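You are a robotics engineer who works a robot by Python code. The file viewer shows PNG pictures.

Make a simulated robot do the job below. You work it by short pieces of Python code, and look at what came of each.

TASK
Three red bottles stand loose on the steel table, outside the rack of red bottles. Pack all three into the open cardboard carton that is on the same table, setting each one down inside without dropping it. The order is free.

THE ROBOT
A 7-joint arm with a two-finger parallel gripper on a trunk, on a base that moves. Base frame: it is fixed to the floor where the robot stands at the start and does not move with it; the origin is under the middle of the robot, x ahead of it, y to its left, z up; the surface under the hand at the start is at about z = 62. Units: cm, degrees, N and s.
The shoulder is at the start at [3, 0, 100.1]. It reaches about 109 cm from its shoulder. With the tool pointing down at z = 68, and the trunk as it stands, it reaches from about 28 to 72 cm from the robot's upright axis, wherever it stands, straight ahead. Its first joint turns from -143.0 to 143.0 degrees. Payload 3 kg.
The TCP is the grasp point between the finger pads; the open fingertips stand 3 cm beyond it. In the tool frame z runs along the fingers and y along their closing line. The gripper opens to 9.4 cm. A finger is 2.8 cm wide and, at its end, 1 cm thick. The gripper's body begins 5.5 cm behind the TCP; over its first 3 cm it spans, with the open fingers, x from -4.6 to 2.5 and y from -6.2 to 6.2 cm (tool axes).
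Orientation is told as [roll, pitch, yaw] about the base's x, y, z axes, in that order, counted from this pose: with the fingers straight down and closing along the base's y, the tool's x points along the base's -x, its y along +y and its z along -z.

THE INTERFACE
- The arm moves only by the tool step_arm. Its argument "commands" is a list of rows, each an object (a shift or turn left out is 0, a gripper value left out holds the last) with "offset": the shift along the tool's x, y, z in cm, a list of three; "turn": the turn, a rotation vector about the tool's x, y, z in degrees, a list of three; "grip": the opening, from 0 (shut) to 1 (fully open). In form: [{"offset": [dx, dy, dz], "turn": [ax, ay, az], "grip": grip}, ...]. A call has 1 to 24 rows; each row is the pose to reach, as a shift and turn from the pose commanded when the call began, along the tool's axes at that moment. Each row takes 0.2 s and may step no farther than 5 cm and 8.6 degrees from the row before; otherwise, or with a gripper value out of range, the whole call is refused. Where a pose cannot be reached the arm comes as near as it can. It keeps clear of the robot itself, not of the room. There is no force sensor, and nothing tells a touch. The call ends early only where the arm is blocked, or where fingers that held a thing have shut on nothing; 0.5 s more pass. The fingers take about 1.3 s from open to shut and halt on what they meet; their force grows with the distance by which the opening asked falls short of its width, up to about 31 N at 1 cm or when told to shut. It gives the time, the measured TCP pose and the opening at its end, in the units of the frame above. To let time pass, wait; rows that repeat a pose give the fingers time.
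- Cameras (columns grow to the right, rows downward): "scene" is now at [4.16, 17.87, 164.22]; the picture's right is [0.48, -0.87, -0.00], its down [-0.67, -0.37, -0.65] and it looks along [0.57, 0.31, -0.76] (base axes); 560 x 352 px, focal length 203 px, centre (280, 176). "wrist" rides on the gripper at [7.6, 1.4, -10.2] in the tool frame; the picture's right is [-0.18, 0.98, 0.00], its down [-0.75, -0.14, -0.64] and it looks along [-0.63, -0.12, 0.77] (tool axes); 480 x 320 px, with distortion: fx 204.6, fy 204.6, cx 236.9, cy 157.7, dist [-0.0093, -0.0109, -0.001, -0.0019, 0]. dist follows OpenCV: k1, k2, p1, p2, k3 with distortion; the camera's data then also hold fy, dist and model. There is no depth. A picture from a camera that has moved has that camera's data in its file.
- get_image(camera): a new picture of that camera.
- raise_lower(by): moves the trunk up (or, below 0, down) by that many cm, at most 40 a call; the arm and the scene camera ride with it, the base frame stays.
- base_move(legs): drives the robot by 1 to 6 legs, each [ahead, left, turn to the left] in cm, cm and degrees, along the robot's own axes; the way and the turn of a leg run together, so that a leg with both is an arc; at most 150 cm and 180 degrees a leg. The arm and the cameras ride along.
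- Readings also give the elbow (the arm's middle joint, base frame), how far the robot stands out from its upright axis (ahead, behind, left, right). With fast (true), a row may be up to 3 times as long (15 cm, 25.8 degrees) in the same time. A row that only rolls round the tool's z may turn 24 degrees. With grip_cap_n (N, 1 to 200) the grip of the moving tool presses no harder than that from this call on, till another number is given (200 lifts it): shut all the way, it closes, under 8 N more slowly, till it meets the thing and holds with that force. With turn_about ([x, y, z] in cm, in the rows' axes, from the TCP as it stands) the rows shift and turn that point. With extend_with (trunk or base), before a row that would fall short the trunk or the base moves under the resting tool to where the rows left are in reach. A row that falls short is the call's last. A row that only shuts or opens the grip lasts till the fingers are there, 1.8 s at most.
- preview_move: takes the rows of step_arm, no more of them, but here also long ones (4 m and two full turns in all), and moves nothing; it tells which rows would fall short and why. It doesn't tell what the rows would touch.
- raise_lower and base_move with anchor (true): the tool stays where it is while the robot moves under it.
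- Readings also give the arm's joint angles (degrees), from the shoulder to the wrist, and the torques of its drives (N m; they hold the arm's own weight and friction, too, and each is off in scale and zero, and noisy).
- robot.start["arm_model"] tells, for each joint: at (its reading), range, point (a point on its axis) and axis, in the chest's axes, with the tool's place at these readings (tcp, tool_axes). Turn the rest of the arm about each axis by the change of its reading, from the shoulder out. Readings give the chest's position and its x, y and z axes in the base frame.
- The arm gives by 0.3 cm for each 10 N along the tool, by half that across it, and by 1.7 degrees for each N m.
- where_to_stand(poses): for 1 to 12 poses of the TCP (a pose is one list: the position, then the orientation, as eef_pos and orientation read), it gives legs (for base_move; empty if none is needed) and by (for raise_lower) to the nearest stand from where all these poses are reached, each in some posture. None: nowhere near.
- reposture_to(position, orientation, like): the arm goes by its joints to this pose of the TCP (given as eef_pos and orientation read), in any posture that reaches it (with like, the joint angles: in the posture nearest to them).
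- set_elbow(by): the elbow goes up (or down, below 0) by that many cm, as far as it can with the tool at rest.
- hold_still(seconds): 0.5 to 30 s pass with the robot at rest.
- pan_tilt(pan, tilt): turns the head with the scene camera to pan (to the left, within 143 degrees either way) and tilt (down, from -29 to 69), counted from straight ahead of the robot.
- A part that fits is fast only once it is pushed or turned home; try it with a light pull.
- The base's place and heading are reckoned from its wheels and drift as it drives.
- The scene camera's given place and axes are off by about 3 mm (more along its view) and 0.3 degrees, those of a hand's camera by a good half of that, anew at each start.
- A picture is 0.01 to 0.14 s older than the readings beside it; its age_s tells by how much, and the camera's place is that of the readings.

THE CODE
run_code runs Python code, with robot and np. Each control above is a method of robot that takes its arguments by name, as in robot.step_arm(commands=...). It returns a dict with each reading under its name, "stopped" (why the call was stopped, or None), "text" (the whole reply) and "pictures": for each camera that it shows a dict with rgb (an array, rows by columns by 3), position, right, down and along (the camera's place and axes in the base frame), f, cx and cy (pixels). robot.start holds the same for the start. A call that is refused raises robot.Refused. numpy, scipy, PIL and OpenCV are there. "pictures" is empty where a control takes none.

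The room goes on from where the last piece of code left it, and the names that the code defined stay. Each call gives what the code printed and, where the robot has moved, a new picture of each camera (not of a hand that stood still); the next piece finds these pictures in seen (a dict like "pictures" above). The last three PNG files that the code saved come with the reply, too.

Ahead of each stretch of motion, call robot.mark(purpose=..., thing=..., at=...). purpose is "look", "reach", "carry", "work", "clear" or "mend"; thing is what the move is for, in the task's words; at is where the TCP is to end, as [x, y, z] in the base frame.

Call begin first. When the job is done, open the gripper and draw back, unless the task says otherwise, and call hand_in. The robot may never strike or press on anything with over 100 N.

Request:
begin()

```text
The code runs in /workdir/runs/start0.
time_s: 0.0
eef_pos: [53.95, 1.11, 101.0]
orientation: [0.0, 0.2, 0.0]
gripper_width: 9.41
joint angles: [2.0, 11.5, -3.7, 23.5, 7.9, 17.1, -2.8]
joint torques: [-0.63, -15.78, 1.73, -3.13, 0.01, -0.1, 0.15]
elbow: [37.91, 2.22, 140.84]
trunk travel left (down, up): [-9.2, 29.8]
robot x, y, heading: [0.35, -0.01, 0.2]
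stands out: [59.3, 26.5, 26.0, 23.5]
chest position: [0.22, 0.14, 108.55]
chest axes: [[1.0, 0.0, -0.0024], [0.0, 1.0, -0.0007], [0.0024, 0.0007, 1.0]]
head pan, tilt: [29.0, 49.6]
at 0 s; pictures: scene, wrist
```

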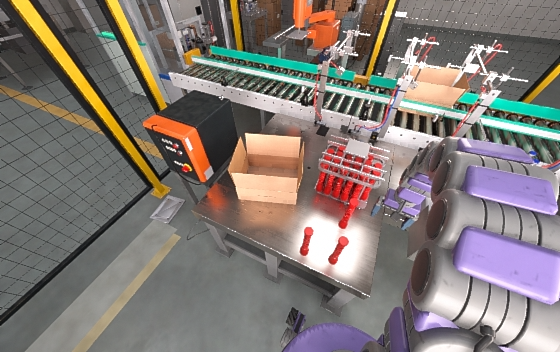

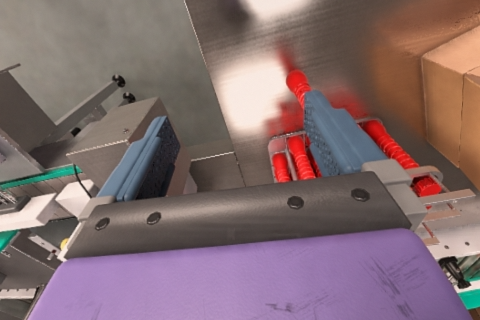

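```python
from PIL import Image
import cv2
s=robot.start
print({k:v for k,v in s.items() if k not in('pictures','text')})
for c,p in s['pictures'].items():
    print(c,{k:v for k,v in p.items() if k!='rgb'})
def crop(p,box,sc,name):
    im=Image.fromarray(p['rgb']).crop(box)
    im=im.resize((im.width*sc,im.height*sc),Image.LANCZOS); im.save(name)
S0=s['pictures']['scene'];W0=s['pictures']['wrist']
crop(S0,(180,110,420,310),5,'a.png')
crop(W0,(0,0,480,320),3,'b.png')
crop(S0,(290,190,370,275),12,'c.png')
```

```text
{'stopped': None, 'time_s': 0.0, 'eef_pos': [53.95, 1.11, 101.0], 'orientation': [0.0, 0.2, 0.0], 'gripper_width': 9.41, 'joint angles': [2.0, 11.5, -3.7, 23.5, 7.9, 17.1, -2.8], 'joint torques': [-0.63, -15.78, 1.73, -3.13, 0.01, -0.1, 0.15], 'elbow': [37.91, 2.22, 140.84], 'trunk travel left (down, up)': [-9.2, 29.8], 'robot x, y, heading': [0.35, -0.01, 0.2], 'stands out': [59.3, 26.5, 26.0, 23.5], 'chest position': [0.22, 0.14, 108.55], 'chest axes': [[1.0, 0.0, -0.0024], [0.0, 1.0, -0.0007], [0.0024, 0.0007, 1.0]], 'head pan, tilt': [29.0, 49.6], 'arm_model': {'at': [2.02, 11.55, -3.73, 23.54, 7.92, 17.05, -2.77], 'range': [[-141.0, 141.0], [-24.0, 37.0], [-36.0, 36.0], [-17.0, 37.0], [-164.0, 164.0], [-39.0, 39.0], [-172.0, 172.0]], 'point': [[2.76, -0.07, -8.41], [6.75, -0.23, 13.05], [14.48, -0.06, 24.28], [37.43, 1.72, 32.59], [42.75, 1.47, 28.33], [53.37, 0.98, 12.39], [53.39, 0.99, 6.39]], 'axis': [[0.0024, 0.0007, -1.0], [0.1057, 2.9981, 0.0024], [1.647, -0.0572, -1.1332], [-0.1546, 3.9743, -0.4252], [0.7804, -0.0364, -0.6242], [0.143, 2.9966, 0.0039], [0.0038, 0.0011, -1.0]], 'slides': [False, False, False, False, False, False, False], 'tcp': [53.44, 1.0, -7.11], 'tool_axes': [[-1.0, -0.0006, -0.0038], [-0.0006, 1.0, 0.0011], [0.0038, 0.0011, -1.0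]]}}
scene {'position': array([  4.16,  17.87, 164.22]), 'right': array([ 4.846e-01, -8.747e-01, -5.000e-04]), 'down': array([-0.6674, -0.3693, -0.6467]), 'along': array([ 0.5655,  0.3137, -0.7627]), 'f': 202.8, 'cx': 280.0, 'cy': 176.0, 'age_s': 0.047}
wrist {'position': array([ 46.25,   2.55, 111.24]), 'right': array([ 0.1836,  0.983 , -0.0011]), 'down': array([ 0.7542, -0.1402,  0.6415]), 'along': array([ 0.6304, -0.1186, -0.7672]), 'f': 204.6, 'cx': 236.9, 'cy': 157.7, 'fy': 204.6, 'dist': array([-0.0093, -0.0109, -0.001 , -0.0019,  0.    ]), 'model': 'radial', 'age_s': 0.038}
at 0 s; pictures: a.png, b.png, c.png
```

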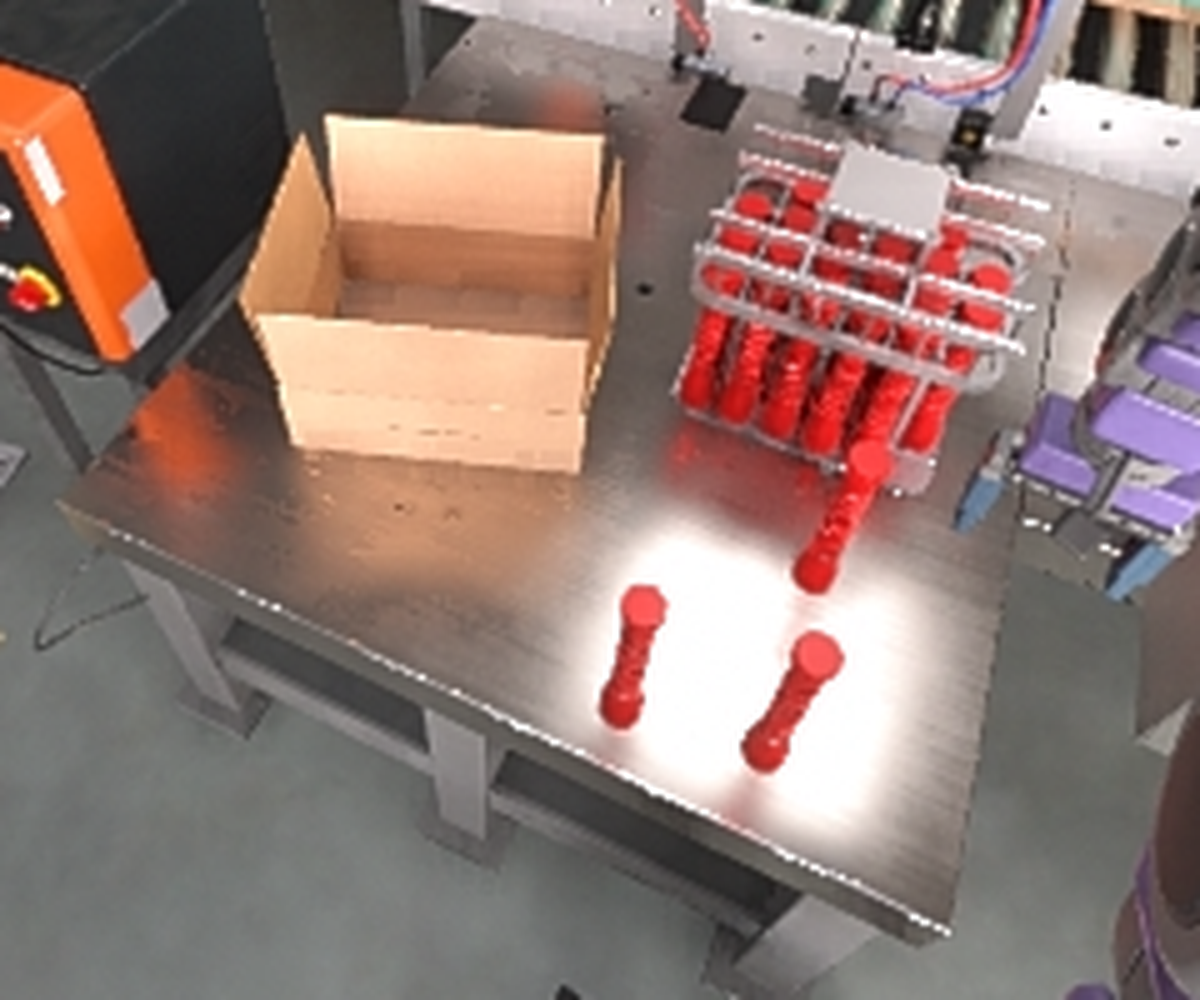

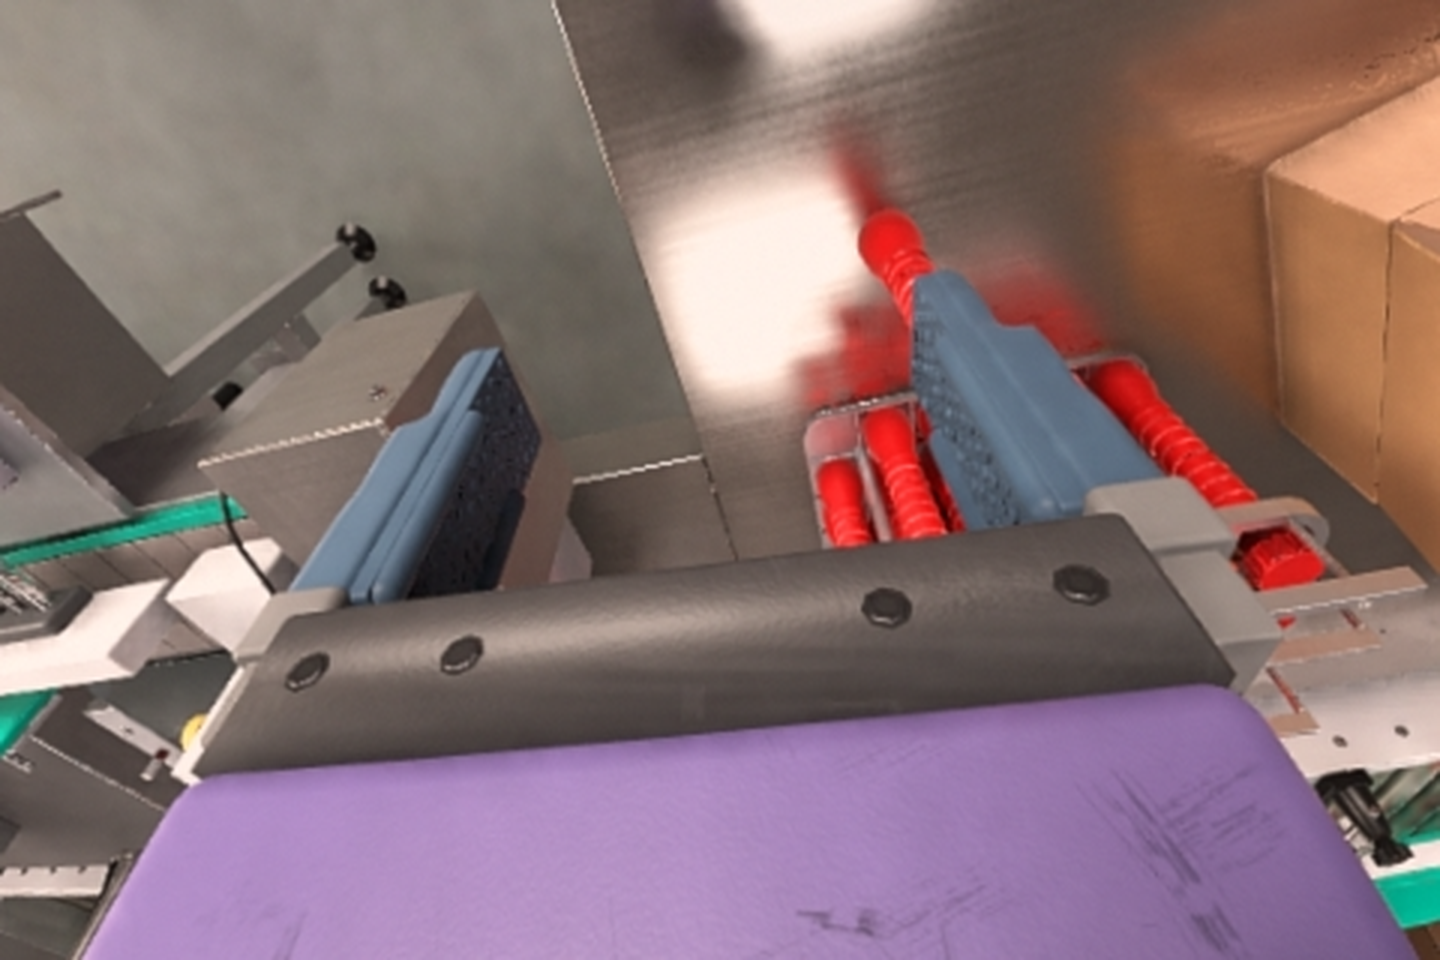

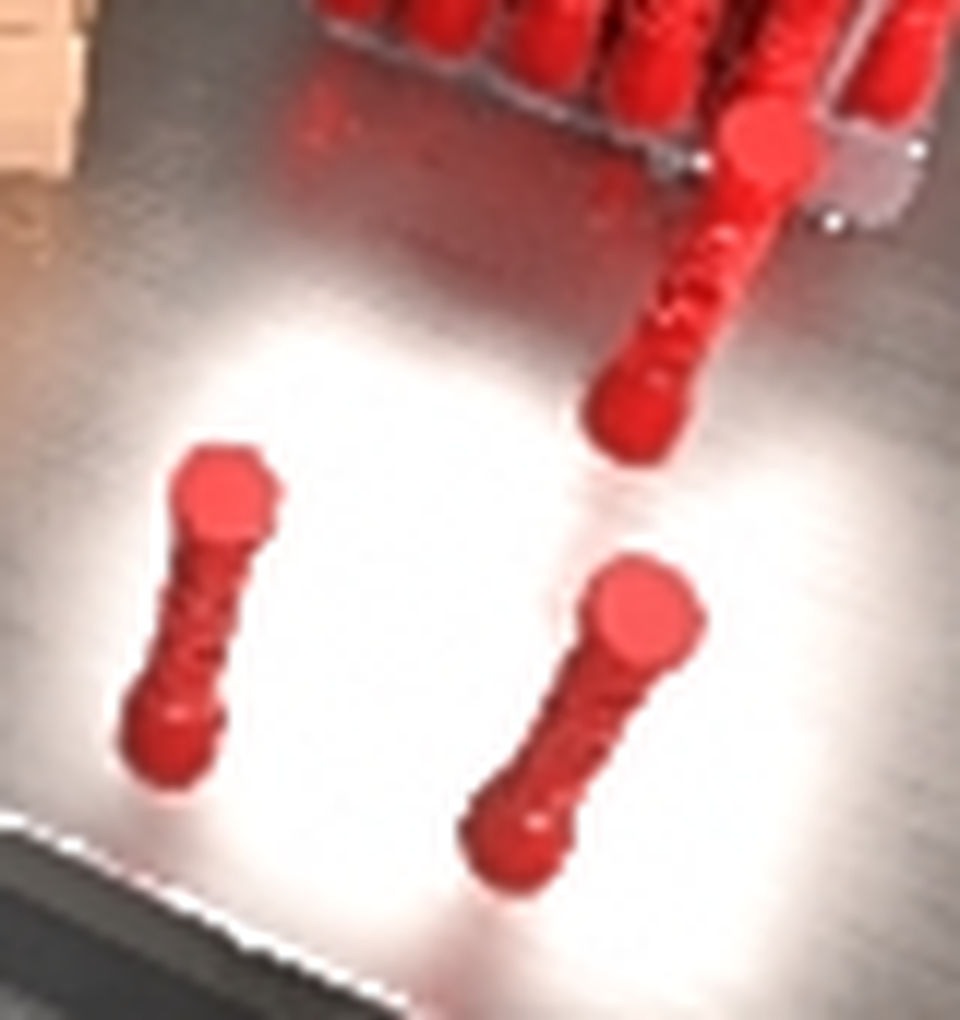

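```python
def ray(p,u,v):
    if 'dist' in p:
        K=np.array([[p['f'],0,p['cx']],[0,p.get('fy',p['f']),p['cy']],[0,0,1]])
        x,y=cv2.undistortPoints(np.array([[[u,v]]],float),K,np.array(p['dist'],float))[0,0]
    else: x,y=(u-p['cx'])/p['f'],(v-p['cy'])/p['f']
    d=np.array(p['along'])+x*np.array(p['right'])+y*np.array(p['down'])
    return np.array(p['position'],float),d/np.linalg.norm(d)
def onz(p,u,v,z):
    o,d=ray(p,u,v); return o+d*(z-o[2])/d[2]
def proj(p,X):
    X=np.array(X,float)-p['position']; z=X@p['along']; x=X@p['right']/z; y=X@p['down']/z
    if 'dist' in p:
        k1,k2,p1,p2,k3=p['dist']; r2=x*x+y*y; a=1+k1*r2+k2*r2**2+k3*r2**3
        x,y=x*a+2*p1*x*y+p2*(r2+2*x*x),y*a+p1*(r2+2*y*y)+2*p2*x*y
    return np.stack([p['cx']+p['f']*x,p['cy']+p.get('fy',p['f'])*y],-1)
def tri(*obs):
    A=np.zeros((3,3));b=np.zeros(3);L=[]
    for p,u,v in obs:
        o,d=ray(p,u,v);M=np.eye(3)-np.outer(d,d);A+=M;b+=M@o;L.append((o,M))
    X=np.linalg.solve(A,b)
    return X.round(2),[round(float(np.linalg.norm(M@(X-o))),2) for o,M in L]
def vert(p,u,v,xy):
    o,d=ray(p,u,v); t=((np.array(xy)-o[:2])@d[:2])/(d[:2]@d[:2]); X=o+t*d; return X.round(2)
np.set_printoptions(precision=2,suppress=True)
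A=lambda x,y:(180+x/5,110+y/5)
C=lambda x,y:(290+x/12,190+y/12)
B=lambda x,y:(x/3,y/3)
print('carton corner',tri((S0,*A(580,473)),(W0,*B(1268,170))))
print('bulb',tri((S0,*C(636,410)),(W0,*B(890,240))))
for n,q in dict(NL=(60,503),NR=(950,935),seam=(1040,400),cL=(292,445),cR=(580,473)).items(): print(n,onz(S0,*A(*q),62))
for n,q in dict(e0=(553,0),e1=(700,455),c=(1268,170),cfar=(1282,425)).items(): print(n,onz(W0,*B(*q),62))
for b,t in [((168,752),(224,492)),((514,853),(642,610)),((634,428),(768,145))]:
    P=onz(S0,*C(*b),62);print(P,vert(S0,*C(*t),P[:2]))
ims=[robot.get_image(camera='scene')['pictures']['scene']['rgb'].astype(float) for i in range(6)]
Sa=dict(S0);Sa['rgb']=np.mean(ims,0).astype(np.uint8)
crop(Sa,(220,125,320,215),11,'a.png')
crop(Sa,(305,125,405,235),10,'b.png')
```

```text
carton corner (array([64.54, 40.69, 63.3 ]), [0.14, 0.14])
bulb (array([64.56, 12.86, 64.79]), [0.09, 0.09])
NL [32.43 91.68 62.  ]
NR [38.18 -8.36 62.  ]
seam [102.57  -4.61  62.  ]
cL [51.9  73.05 62.  ]
cR [65.16 40.93 62.  ]
e0 [46.14 -7.69 62.  ]
e1 [84.14 -5.69 62.  ]
c [65.18 41.83 62.  ]
cfar [91.08 52.38 62.  ]
[41.76 25.03 62.  ] [41.71 25.32 86.46]
[44.86 11.04 62.  ] [44.94 11.54 85.75]
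[65.43 12.57 62.  ] [65.46 12.92 85.22]
at 0 s; pictures: a.png, b.png
```

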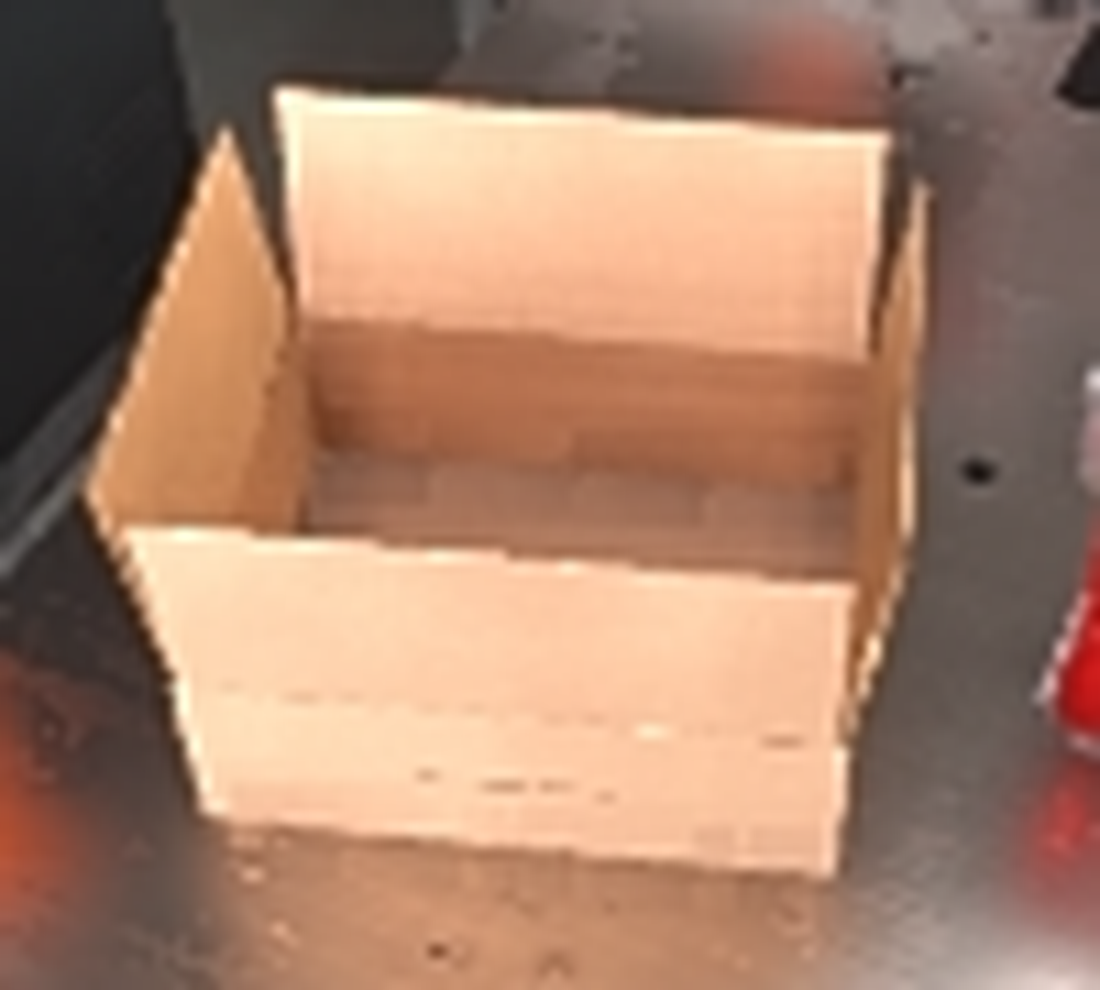

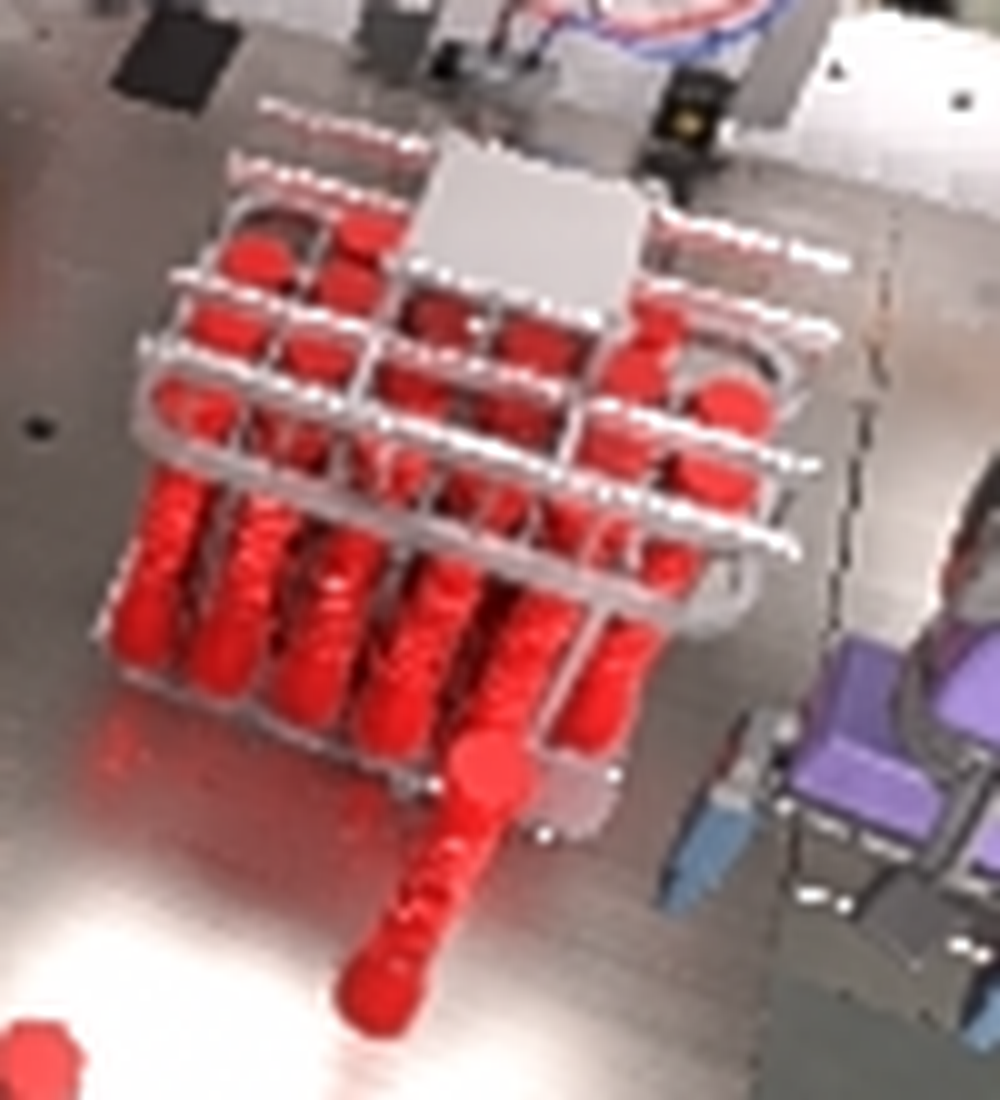

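```python
D=lambda x,y:(220+x/11,125+y/11)
E=lambda x,y:(305+x/10,125+y/10)
for z in (62,63):
    print('z',z)
    cR=onz(S0,*D(836,877),z);cL=onz(S0,*D(203,812),z);print(cR,cL,np.linalg.norm(cR-cL))
    print('fold R',vert(S0,*D(843,745),cR[:2]),'fold L',vert(S0,*D(175,685),cL[:2]))
    print('flaptop R',vert(S0,*D(853,586),cR[:2]),'L',vert(S0,*D(122,527),cL[:2]))
    fL=onz(S0,*D(322,447),z+.4);fR=onz(S0,*D(853,487),z+.4);print('far',fL,fR)
    print('fold far',vert(S0,*D(300,317),fL[:2]),vert(S0,*D(868,362),fR[:2]))
    print('flap far',vert(S0,*D(275,88),fL[:2]),vert(S0,*D(890,133),fR[:2]))
    print('edge',onz(S0,*A(950,935),z),onz(S0,*A(1010,560),z),onz(W0,*B(553,0),z),onz(W0,*B(700,455),z))
print('fold',tri((S0,*D(843,745)),(W0,*B(1394,222))))
for z in (84,86,88,90):
    print(z,[onz(S0,*D(*q),z)[:2] for q in [(122,527),(853,586),(275,88),(890,133),(85,490),(225,127),(912,530),(922,180)]])
print('rack',onz(S0,*E(110,665),63),onz(S0,*E(590,840),63),onz(W0,*B(808,415),63),onz(W0,*B(1140,355),63))
print('rack bar',tri((S0,*E(140,345)),(W0,*B(1415,568))))
print('rack cap',tri((S0,*E(195,405)),(W0,*B(1290,570))))
for P in ([42,25,84],[45,11,84],[65,13,84],[70,60,84],[70,60,115],[66,70,84],[74,52,84]):
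    for yaw in (0,22,45):
        print(P,yaw,robot.where_to_stand(poses=[P+[0,0,yaw]])['text'])
crop(W0,(260,50,480,230),6,'a.png')
```

```text
z 62
[65.08 40.89 62.  ] [52.02 73.1  62.  ] 34.7588343053509
fold R [64.95 41.24 74.06] fold L [52.29 72.86 73.37]
flaptop R [64.84 41.52 86.35] L [51.98 73.14 85.77]
far [77.59 82.78 62.4 ] [90.63 52.25 62.4 ]
fold far [77.59 82.78 73.54] [90.69 52.1  73.19]
flap far [78.06 82.24 90.07] [90.68 52.13 89.9 ]
edge [38.18 -8.36 62.  ] [78.09 -5.73 62.  ] [46.14 -7.69 62.  ] [84.14 -5.69 62.  ]
z 63
[64.49 40.66 63.  ] [51.55 72.56 63.  ] 34.418794838462325
fold R [64.35 41.01 74.94] fold L [51.82 72.32 74.26]
flaptop R [64.24 41.29 87.11] L [51.51 72.6  86.54]
far [76.87 82.14 63.4 ] [89.78 51.91 63.4 ]
fold far [76.87 82.14 74.43] [89.84 51.76 74.08]
flap far [77.34 81.61 90.79] [89.83 51.79 90.63]
edge [37.85 -8.11 63.  ] [77.36 -5.5  63.  ] [46.14 -7.48 63.  ] [83.37 -5.53 63.  ]
fold (array([64.81, 41.18, 74.27]), [0.0, 0.0])
84 [array([53.06, 74.38]), array([66.66, 42.24]), array([84.11, 87.51]), array([97.55, 54.84]), array([54.09, 77.43]), array([79.85, 87.93]), array([71.16, 41.29]), array([94.72, 51.57])]
86 [array([51.84, 72.97]), array([65.11, 41.63]), array([82.12, 85.77]), array([95.22, 53.92]), array([52.85, 75.95]), array([77.97, 86.18]), array([69.49, 40.7 ]), array([92.46, 50.73])]
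88 [array([50.62, 71.57]), array([63.55, 41.02]), array([80.12, 84.03]), array([92.89, 53.  ]), array([51.6 , 74.46]), array([76.08, 84.43]), array([67.82, 40.12]), array([90.21, 49.89])]
90 [array([49.4 , 70.16]), array([61.99, 40.41]), array([78.13, 82.3 ]), array([90.56, 52.08]), array([50.36, 72.98]), array([74.19, 82.69]), array([66.15, 39.53]), array([87.95, 49.05])]
rack [79.  34.1 63. ] [80.83  5.2  63.  ] [80.51  5.5  63.  ] [79.45 35.22 63.  ]
rack bar (array([78.25, 36.28, 89.88]), [0.4, 0.4])
rack cap (array([80.46, 32.84, 86.2 ]), [0.56, 0.56])
[42, 25, 84] 0 legs: []
by: 0.0
[42, 25, 84] 22 legs: []
by: 0.0
[42, 25, 84] 45 legs: []
by: 0.0
[45, 11, 84] 0 legs: []
by: 0.0
[45, 11, 84] 22 legs: []
by: 0.0
[45, 11, 84] 45 legs: []
by: 0.0
[65, 13, 84] 0 legs: []
by: 0.0
[65, 13, 84] 22 legs: []
by: 0.0
[65, 13, 84] 45 legs: []
by: 0.0
[70, 60, 84] 0 legs: [[7.5, 22.5, 0.0]]
by: 0.0
[70, 60, 84] 22 legs: [[7.5, 22.5, 0.0]]
by: 0.0
[70, 60, 84] 45 legs: [[7.5, 22.5, 0.0]]
by: 0.0
[70, 60, 115] 0 legs: [[7.5, 30.0, 0.0]]
by: 10.0
[70, 60, 115] 22 legs: [[7.5, 30.0, 0.0]]
by: 10.0
[70, 60, 115] 45 legs: [[7.5, 30.0, 0.0]]
by: 10.0
[66, 70, 84] 0 legs: [[7.5, 30.0, 0.0]]
by: 0.0
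[66, 70, 84] 22 legs: [[7.5, 30.0, 0.0]]
by: 0.0
[66, 70, 84] 45 legs: [[7.5, 30.0, 0.0]]
by: 0.0
[74, 52, 84] 0 legs: [[7.5, 22.5, 0.0]]
by: 0.0
[74, 52, 84] 22 legs: [[7.5, 22.5, 0.0]]
by: 0.0
[74, 52, 84] 45 legs: [[7.5, 22.5, 0.0]]
by: 0.0
at 0 s; pictures: scene, wrist, a.png
```

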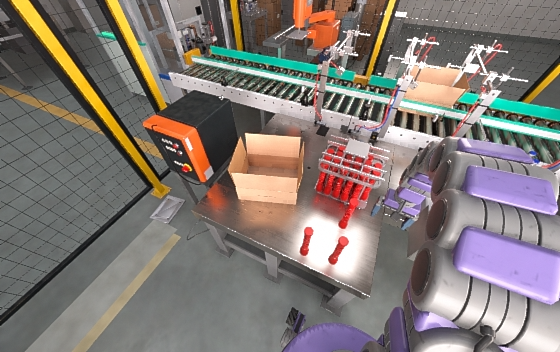

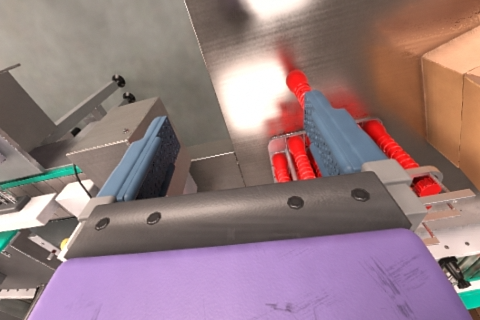

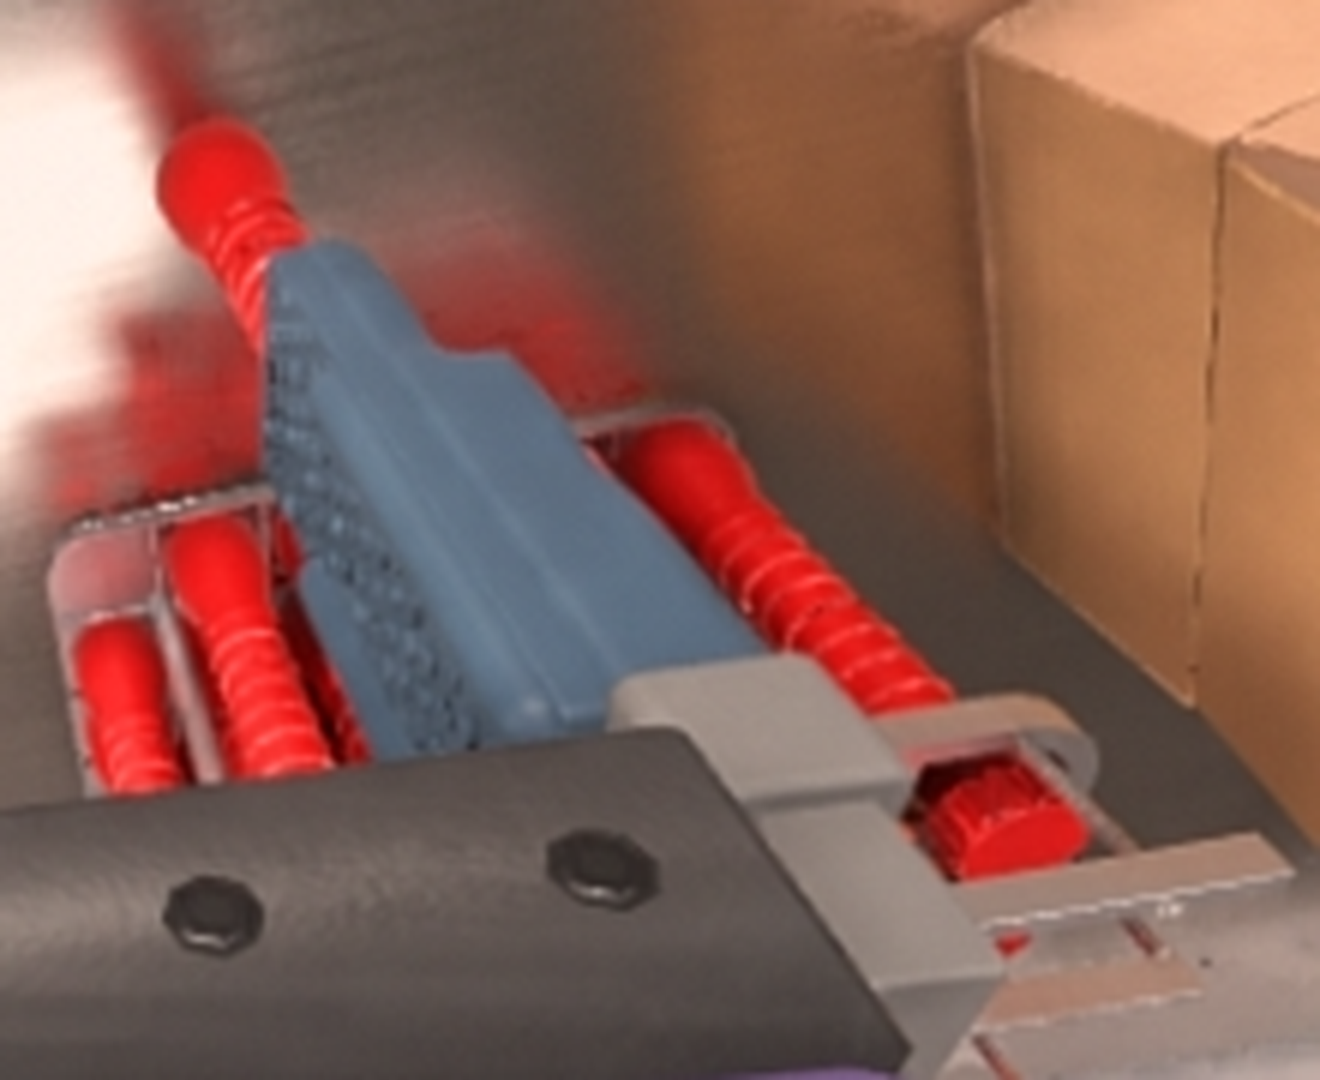

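```python
poses=[[41.7,25,83,0,0,0],[45,11,83,0,0,0],[65,13,83,0,0,0],[41.7,25,105,0,0,0],[64,20,114,0,0,0],
 [66,69.5,83,0,0,22],[66,69.5,114,0,0,22],[73,53,83,0,0,22],[73,53,114,0,0,22],[69.5,61,114,0,0,22]]
print(robot.where_to_stand(poses=poses)['text'])
from scipy.spatial.transform import Rotation as Rot
R0=np.diag([-1.,1,-1])
def Rof(o): return Rot.from_euler('xyz',o,degrees=True).as_matrix()@R0
cmdP=np.array(s['eef_pos']);cmdR=Rof(s['orientation'])
def row(P,R,g=None):
    r={'offset':(cmdR.T@(np.array(P,float)-cmdP)).tolist(),'turn':Rot.from_matrix(cmdR.T@R).as_rotvec(degrees=True).tolist()}
    if g is not None:r['grip']=float(g)
    return r
r=robot.preview_move(commands=[row([76,0,100],Rof([0,0,0]))]);print(r)
for z in (63,68,73,83,94,99,104,114):
    out=[]
    for x in (36,40,50,60,66,70,73,76,79):
        r=robot.preview_move(commands=[row([x,0,z],Rof([0,0,0]))]);out.append((x,r['text'][:22]))
    print(z,out)
for q in [(167,208),(295,318),(0,351),(140,351),(270,351),(272,280),(330,305),(228,255),(330,325)]: print(q,onz(S0,*q,0),onz(S0,*q,30))
crop(Sa,(130,190,430,352),4,'a.png')
```

```text
legs: [[7.5, 30.0, 0.0]]
by: 10.0
{'stopped': None, 'text': 'every row is in reach', 'every row is in reach': '', 'pictures': {}}
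63 [(36, 'every row is in reach'), (40, 'every row is in reach'), (50, 'every row is in reach'), (60, 'every row is in reach'), (66, 'every row is in reach'), (70, 'every row is in reach'), (73, 'would fall short: row '), (76, 'would fall short: row '), (79, 'would fall short: row ')]
68 [(36, 'every row is in reach'), (40, 'every row is in reach'), (50, 'every row is in reach'), (60, 'every row is in reach'), (66, 'every row is in reach'), (70, 'every row is in reach'), (73, 'every row is in reach'), (76, 'would fall short: row '), (79, 'would fall short: row ')]
73 [(36, 'every row is in reach'), (40, 'every row is in reach'), (50, 'every row is in reach'), (60, 'every row is in reach'), (66, 'every row is in reach'), (70, 'every row is in reach'), (73, 'every row is in reach'), (76, 'would fall short: row '), (79, 'would fall short: row ')]
83 [(36, 'every row is in reach'), (40, 'every row is in reach'), (50, 'every row is in reach'), (60, 'every row is in reach'), (66, 'every row is in reach'), (70, 'every row is in reach'), (73, 'every row is in reach'), (76, 'every row is in reach'), (79, 'would fall short: row ')]
94 [(36, 'every row is in reach'), (40, 'every row is in reach'), (50, 'every row is in reach'), (60, 'every row is in reach'), (66, 'every row is in reach'), (70, 'every row is in reach'), (73, 'every row is in reach'), (76, 'every row is in reach'), (79, 'would fall short: row ')]
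99 [(36, 'every row is in reach'), (40, 'every row is in reach'), (50, 'every row is in reach'), (60, 'every row is in reach'), (66, 'every row is in reach'), (70, 'every row is in reach'), (73, 'every row is in reach'), (76, 'every row is in reach'), (79, 'would fall short: row ')]
104 [(36, 'every row is in reach'), (40, 'every row is in reach'), (50, 'every row is in reach'), (60, 'every row is in reach'), (66, 'every row is in reach'), (70, 'every row is in reach'), (73, 'every row is in reach'), (76, 'would fall short: row '), (79, 'would fall short: row ')]
114 [(36, 'every row is in reach'), (40, 'every row is in reach'), (50, 'every row is in reach'), (60, 'every row is in reach'), (66, 'every row is in reach'), (70, 'every row is in reach'), (73, 'would fall short: row '), (76, 'would fall short: row '), (79, 'would fall short: row ')]
(167, 208) [ 40.29 158.98   0.  ] [ 33.69 133.2   30.  ]
(295, 318) [22.27 16.58  0.  ] [18.96 16.81 30.  ]
(0, 351) [-80.37 167.49   0.  ] [-64.93 140.16  30.  ]
(140, 351) [-38.74  92.35   0.  ] [-30.9   78.74  30.  ]
(270, 351) [-0.11 22.61  0.  ] [ 0.67 21.75 30.  ]
(272, 280) [34.79 41.7   0.  ] [29.2  37.35 30.  ]
(330, 305) [40.59 -1.27  0.  ] [33.93  2.23 30.  ]
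(228, 255) [33.5  81.67  0.  ] [28.14 70.01 30.  ]
(330, 325) [29.98 -5.12  0.  ] [25.26 -0.92 30.  ]
at 0 s; pictures: scene, wrist, a.png
```

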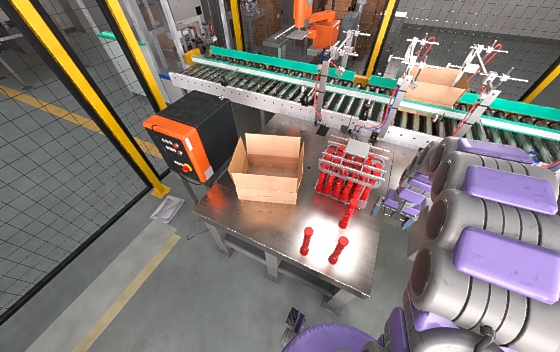

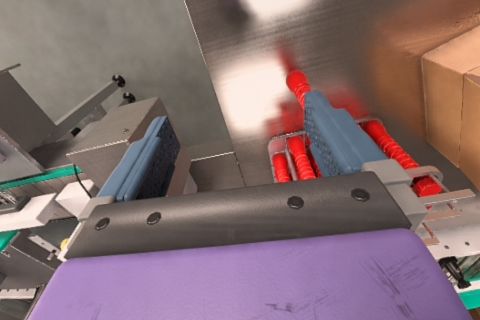

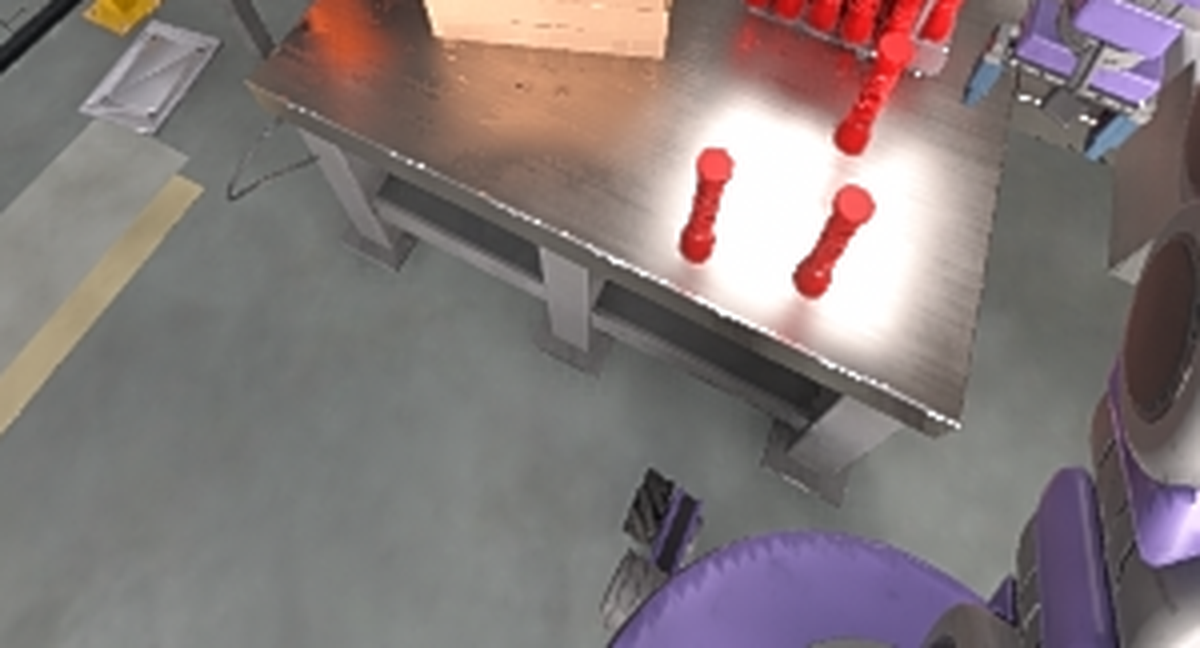

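```python
cmdP=np.array([53.95,1.11,101.0]);cmdYaw=0.;cmdR=Rof([0,0,0]);cmdG=1.
def plan(pts,yaw=None,g=None,v=4.0,blend=5.,gspan=(0,.8),acc=1.3):
    # polyline with rounded corners, trapezoid speed
    W=[cmdP.copy()]+[np.array(p,float) for p in pts]; Q=[W[0]]
    for i in range(1,len(W)-1):
        a,b,c=W[i-1],W[i],W[i+1];la,lc=np.linalg.norm(a-b),np.linalg.norm(c-b)
        bl=blend[i-1] if np.ndim(blend) else blend
        p0=b+(a-b)/la*min(bl,la*(.5 if i>1 else .95));p2=b+(c-b)/lc*min(bl,lc*(.5 if i<len(W)-2 else .95))
        for t in np.linspace(0,1,15):Q.append((1-t)**2*p0+2*t*(1-t)*b+t*t*p2)
    Q.append(W[-1]);Q=np.array(Q);S=np.r_[0,np.cumsum(np.linalg.norm(np.diff(Q,axis=0),axis=1))];L=S[-1]
    n=1
    while True:
        k=np.arange(n);st=np.minimum(v,acc*np.minimum(k+.6,n-k-.4))
        if st.sum()>=L:break
        n+=1
    u=np.cumsum(st)/st.sum()
    yaw=cmdYaw if yaw is None else yaw
    out=[]
    for x in u:
        P=np.array([np.interp(x*L,S,Q[:,j]) for j in range(3)])
        gg=None if g is None else cmdG+(g-cmdG)*float(np.clip((x-gspan[0])/(gspan[1]-gspan[0]),0,1))
        out.append((P,cmdYaw+(yaw-cmdYaw)*x,gg))
    return out
def rows(pl): return [row(P,Rof([0,0,y]),g) for P,y,g in pl]
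def show(r):
    for k in ('stopped','time_s','eef_pos','orientation','gripper_width','joint angles','joint torques','robot x, y, heading','chest position'): print(k,r.get(k))
def run(pl,**kw):
    global cmdP,cmdYaw,cmdR,cmdG,last
    rw=rows(pl);t=robot.preview_move(commands=rw)['text']
    assert t.startswith('every row'),t
    last=robot.step_arm(commands=rw,**kw)
    cmdP,cmdYaw=pl[-1][0].copy(),pl[-1][1];cmdR=Rof([0,0,cmdYaw])
    for _,_,g in pl:
        if g is not None:cmdG=g
    print(len(rw),'rows; cmd',cmdP,cmdYaw);show(last)
    assert not last['stopped'],last['text']
    return last
robot.mark(purpose='reach',thing='loose red bottle near the rack',at=[64.7,12.8,83.5])
r=run(plan([[64.7,12.8,95],[64.7,12.8,91]],yaw=12,blend=4))
S1=r['pictures']['scene'];W1=r['pictures']['wrist']
crop(W1,(120,20,360,220),5,'a.png');crop(S1,(320,150,400,235),12,'b.png')
```

```text
8 rows; cmd [64.7 12.8 91. ] 12.0
stopped None
time_s 2.7
eef_pos [64.5, 12.72, 91.1]
orientation [-0.1, -0.1, 11.9]
gripper_width 9.41
joint angles [-2.4, 20.5, -7.7, 14.6, 8.2, 19.8, -0.1]
joint torques [-0.52, -18.05, 1.78, -3.17, -0.04, -0.16, 0.15]
robot x, y, heading [0.35, -0.01, 0.2]
chest position [0.33, 0.18, 108.41]
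Traceback (most recent call last):
  File "code5", line 40, in <module>
    S1=r['pictures']['scene'];W1=r['pictures']['wrist']
       ~~~~~~~~~~~~~^^^^^^^^^
KeyError: 'scene'
at 3 s; pictures: scene, wrist
```

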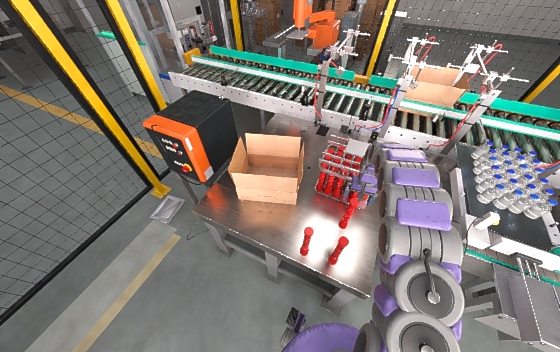

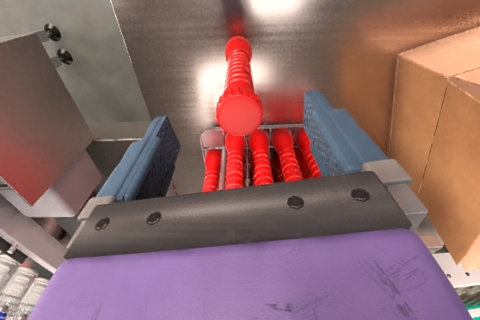

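```python
S1=seen['scene'];W1=seen['wrist']
print({k:v for k,v in W1.items() if k!='rgb'})
crop(W1,(190,25,290,145),9,'a.png');crop(S1,(320,150,400,235),12,'b.png')
```

```text
{'position': array([ 56.73,  12.78, 101.36]), 'right': array([-0.02,  1.  , -0.  ]), 'down': array([0.77, 0.02, 0.64]), 'along': array([ 0.64,  0.01, -0.77]), 'f': 204.6, 'cx': 236.9, 'cy': 157.7, 'fy': 204.6, 'dist': array([-0.01, -0.01, -0.  , -0.  ,  0.  ]), 'model': 'radial', 'age_s': 0.017}
at 3 s; pictures: a.png, b.png
```

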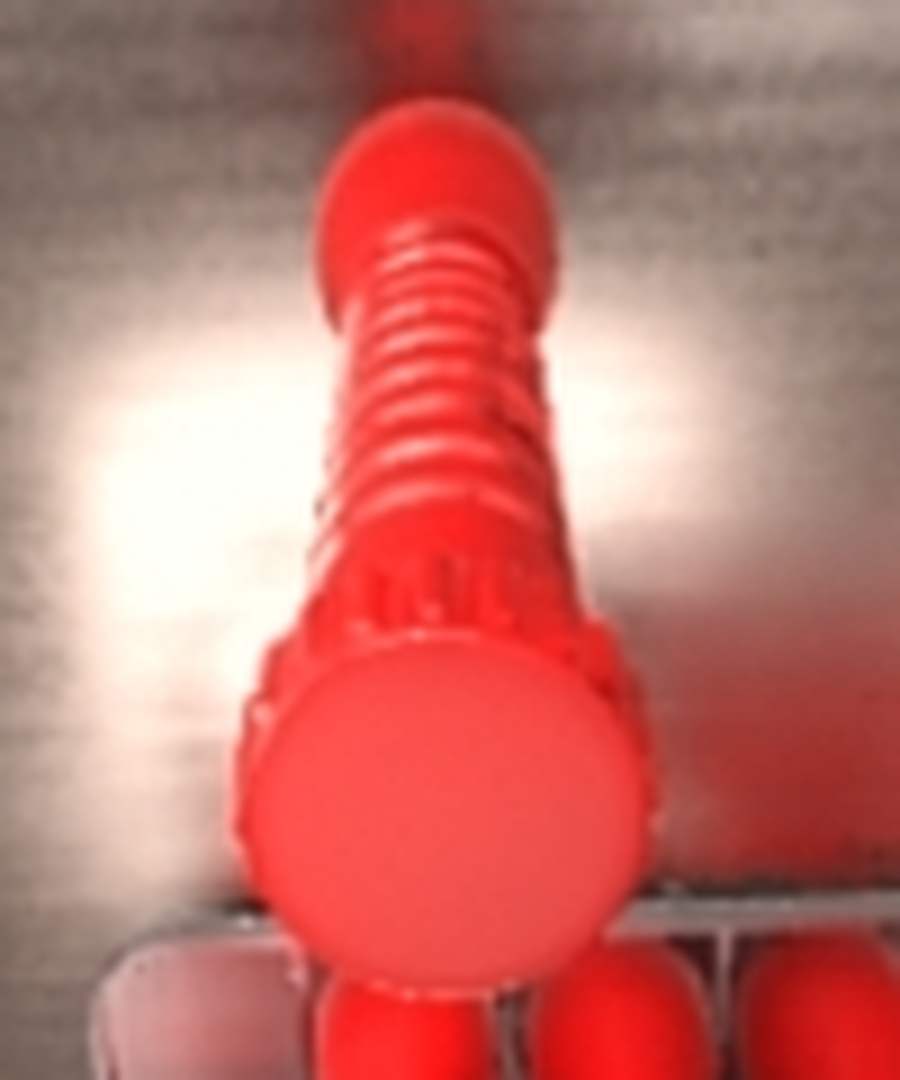

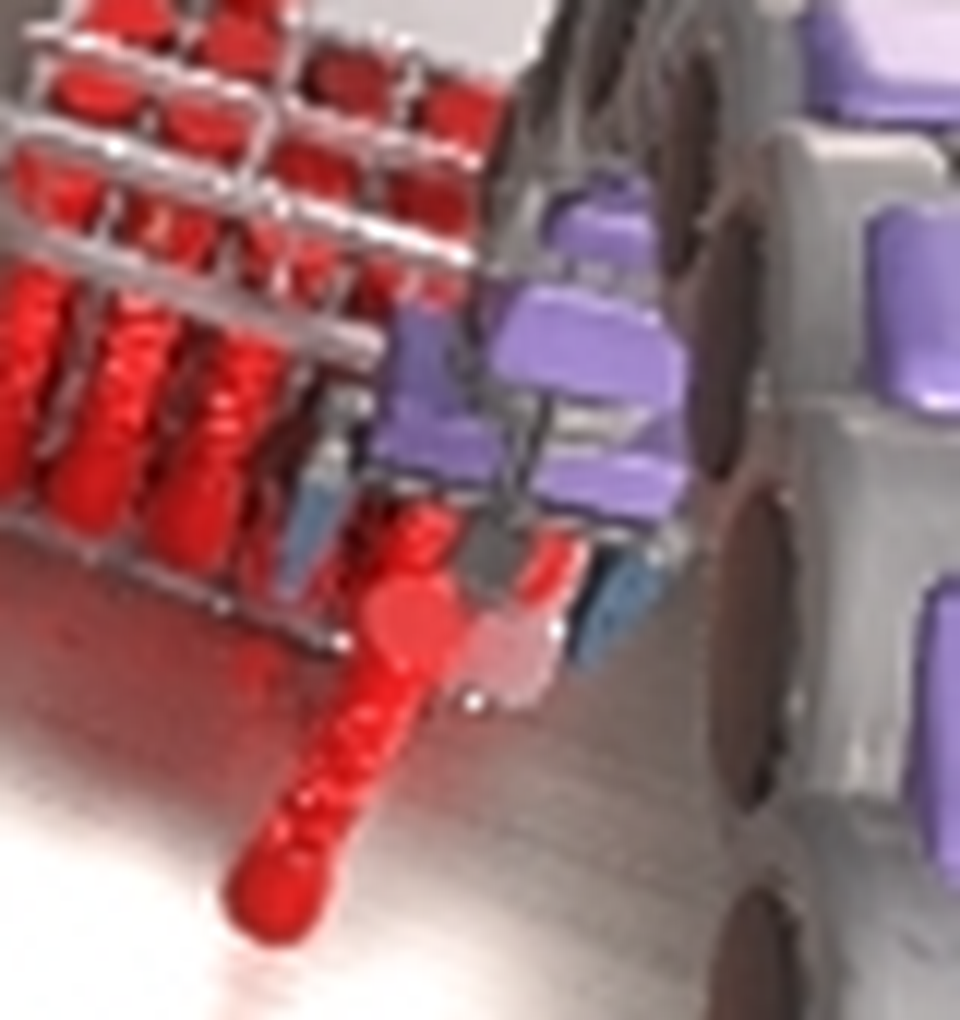

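```python
F=lambda x,y:(190+x/9,25+y/9)
print('bulb',tri((W0,260+222/6,50+182/6),(W1,*F(436,235))),tri((S0,*C(636,410)),(W0,260+222/6,50+182/6),(W1,*F(436,235))))
print('cap',tri((S0,*C(768,145)),(W1,*F(445,818))))
def circ(p,pts,z):
    X=np.array([onz(p,*q,z)[:2] for q in pts]);a=np.linalg.lstsq(np.c_[2*X,np.ones(len(X))],(X**2).sum(1),rcond=None)[0]
    return a[:2],round(float(2*np.sqrt(a[2]+a[0]**2+a[1]**2)),2)
for z in (84,84.5,85,85.5,86,86.5):
    print(z,circ(W1,[F(248,812),F(645,812),F(445,634),F(445,993)],z),onz(S0,*C(768,145),z))
for z in (62,63,64,65):print(z,circ(W1,[F(315,240),F(558,240),F(436,98),F(345,150),F(525,150)],z),onz(W1,*F(436,98),z))
print('corner',tri((W0,260+972/6,50+42/6),(W1,398,54)),tri((S0,*D(836,877)),(W0,260+972/6,50+42/6),(W1,398,54)))
crop(W1,(380,15,480,135),9,'a.png')
```

```text
bulb (array([65.06, 13.11, 63.62]), [0.03, 0.03]) (array([64.85, 12.98, 64.38]), [0.11, 0.11, 0.12])
cap (array([65.29, 13.03, 85.5 ]), [0.1, 0.1])
84 (array([66.24, 13.18]), 4.19) [66.41 12.85 84.  ]
84.5 (array([65.97, 13.17]), 4.07) [66.02 12.88 84.5 ]
85 (array([65.69, 13.15]), 3.95) [65.63 12.91 85.  ]
85.5 (array([65.42, 13.14]), 3.83) [65.24 12.94 85.5 ]
86 (array([65.15, 13.13]), 3.71) [64.85 12.97 86.  ]
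86.5 (array([64.87, 13.12]), 3.59) [64.47 13.   86.5 ]
62 (array([65.52, 13.11]), 4.7) [63.1  13.05 62.  ]
63 (array([65.29, 13.1 ]), 4.58) [62.94 13.05 63.  ]
64 (array([65.07, 13.09]), 4.46) [62.78 13.04 64.  ]
65 (array([64.85, 13.09]), 4.34) [62.62 13.03 65.  ]
corner (array([64.72, 40.64, 63.33]), [0.0, 0.0]) (array([64.71, 40.77, 63.03]), [0.22, 0.13, 0.09])
at 3 s; pictures: a.png
```

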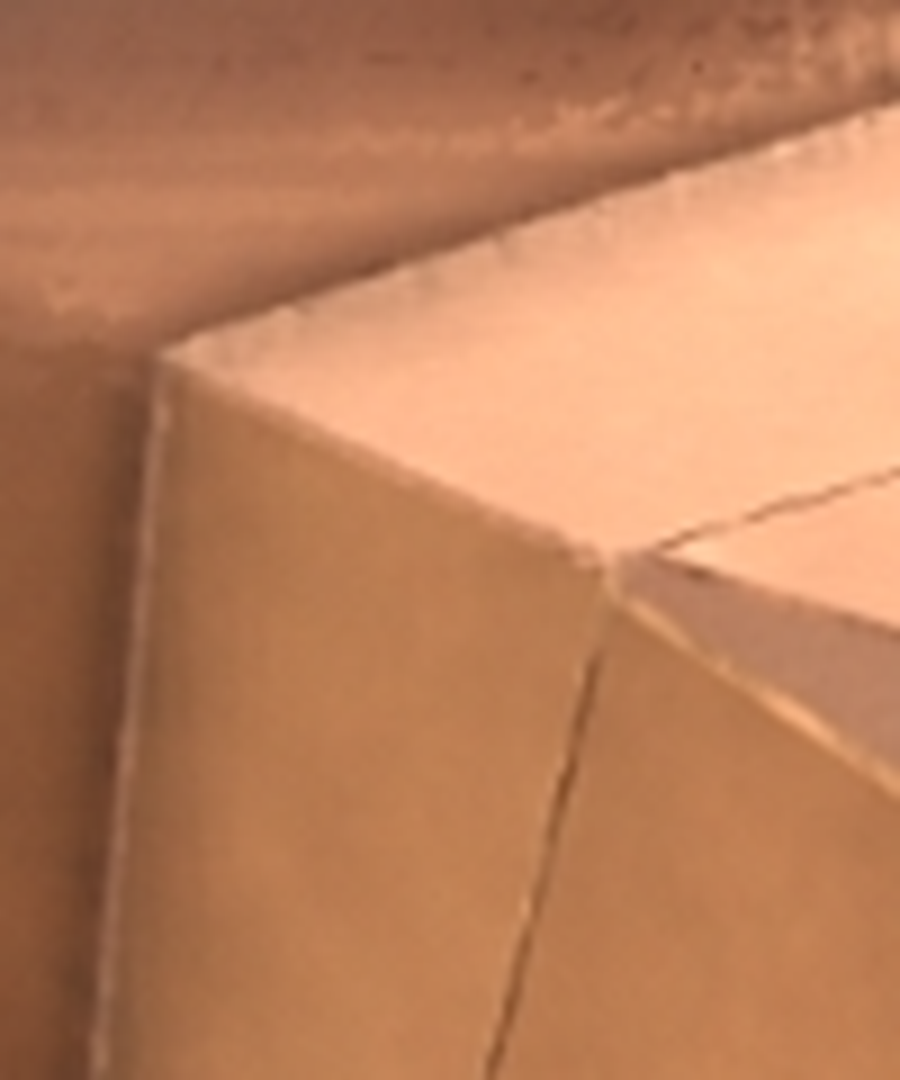

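```python
robot.mark(purpose='reach',thing='loose red bottle near the rack',at=[65.15,13.1,84.2])
r=run(plan([[65.3,13.08,84.15]],v=2.5,acc=1.0))
def pic(c): return robot.get_image(camera=c)['pictures'][c]
W2=pic('wrist');print(W2['position'])
def overlay(p,box,sc,name,circles=(),lines=()):
    im=np.array(Image.fromarray(p['rgb']).crop(box).resize(((box[2]-box[0])*sc,(box[3]-box[1])*sc),Image.LANCZOS))
    t=np.linspace(0,2*np.pi,40)
    for (x,y,z),d in circles:
        q=(proj(p,np.c_[x+d/2*np.cos(t),y+d/2*np.sin(t),z+0*t])-box[:2])*sc
        for a in q:cv2.circle(im,(int(a[0]),int(a[1])),2,(0,255,0),-1)
    for l in lines:
        q=(proj(p,np.array(l))-box[:2])*sc;cv2.polylines(im,[q.astype(np.int32)],False,(0,255,255),1)
    Image.fromarray(im).save(name)
overlay(W2,(150,40,350,220),6,'a.png',[((65.15,13.12,86),3.71),((65.15,13.1,64),4.46)])
```

```text
5 rows; cmd [65.3  13.08 84.15] 12.0
stopped None
time_s 4.7
eef_pos [65.19, 13.2, 84.26]
orientation [-0.1, 0.0, 11.9]
gripper_width 9.41
joint angles [-1.8, 23.4, -8.1, 13.6, 6.4, 18.2, 1.6]
joint torques [-0.8, -20.23, 1.89, -3.4, -0.16, -0.17, 0.14]
robot x, y, heading [0.35, -0.01, 0.2]
chest position [0.35, 0.19, 108.41]
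[57.53 13.13 94.46]
at 5 s; pictures: scene, wrist, a.png
```

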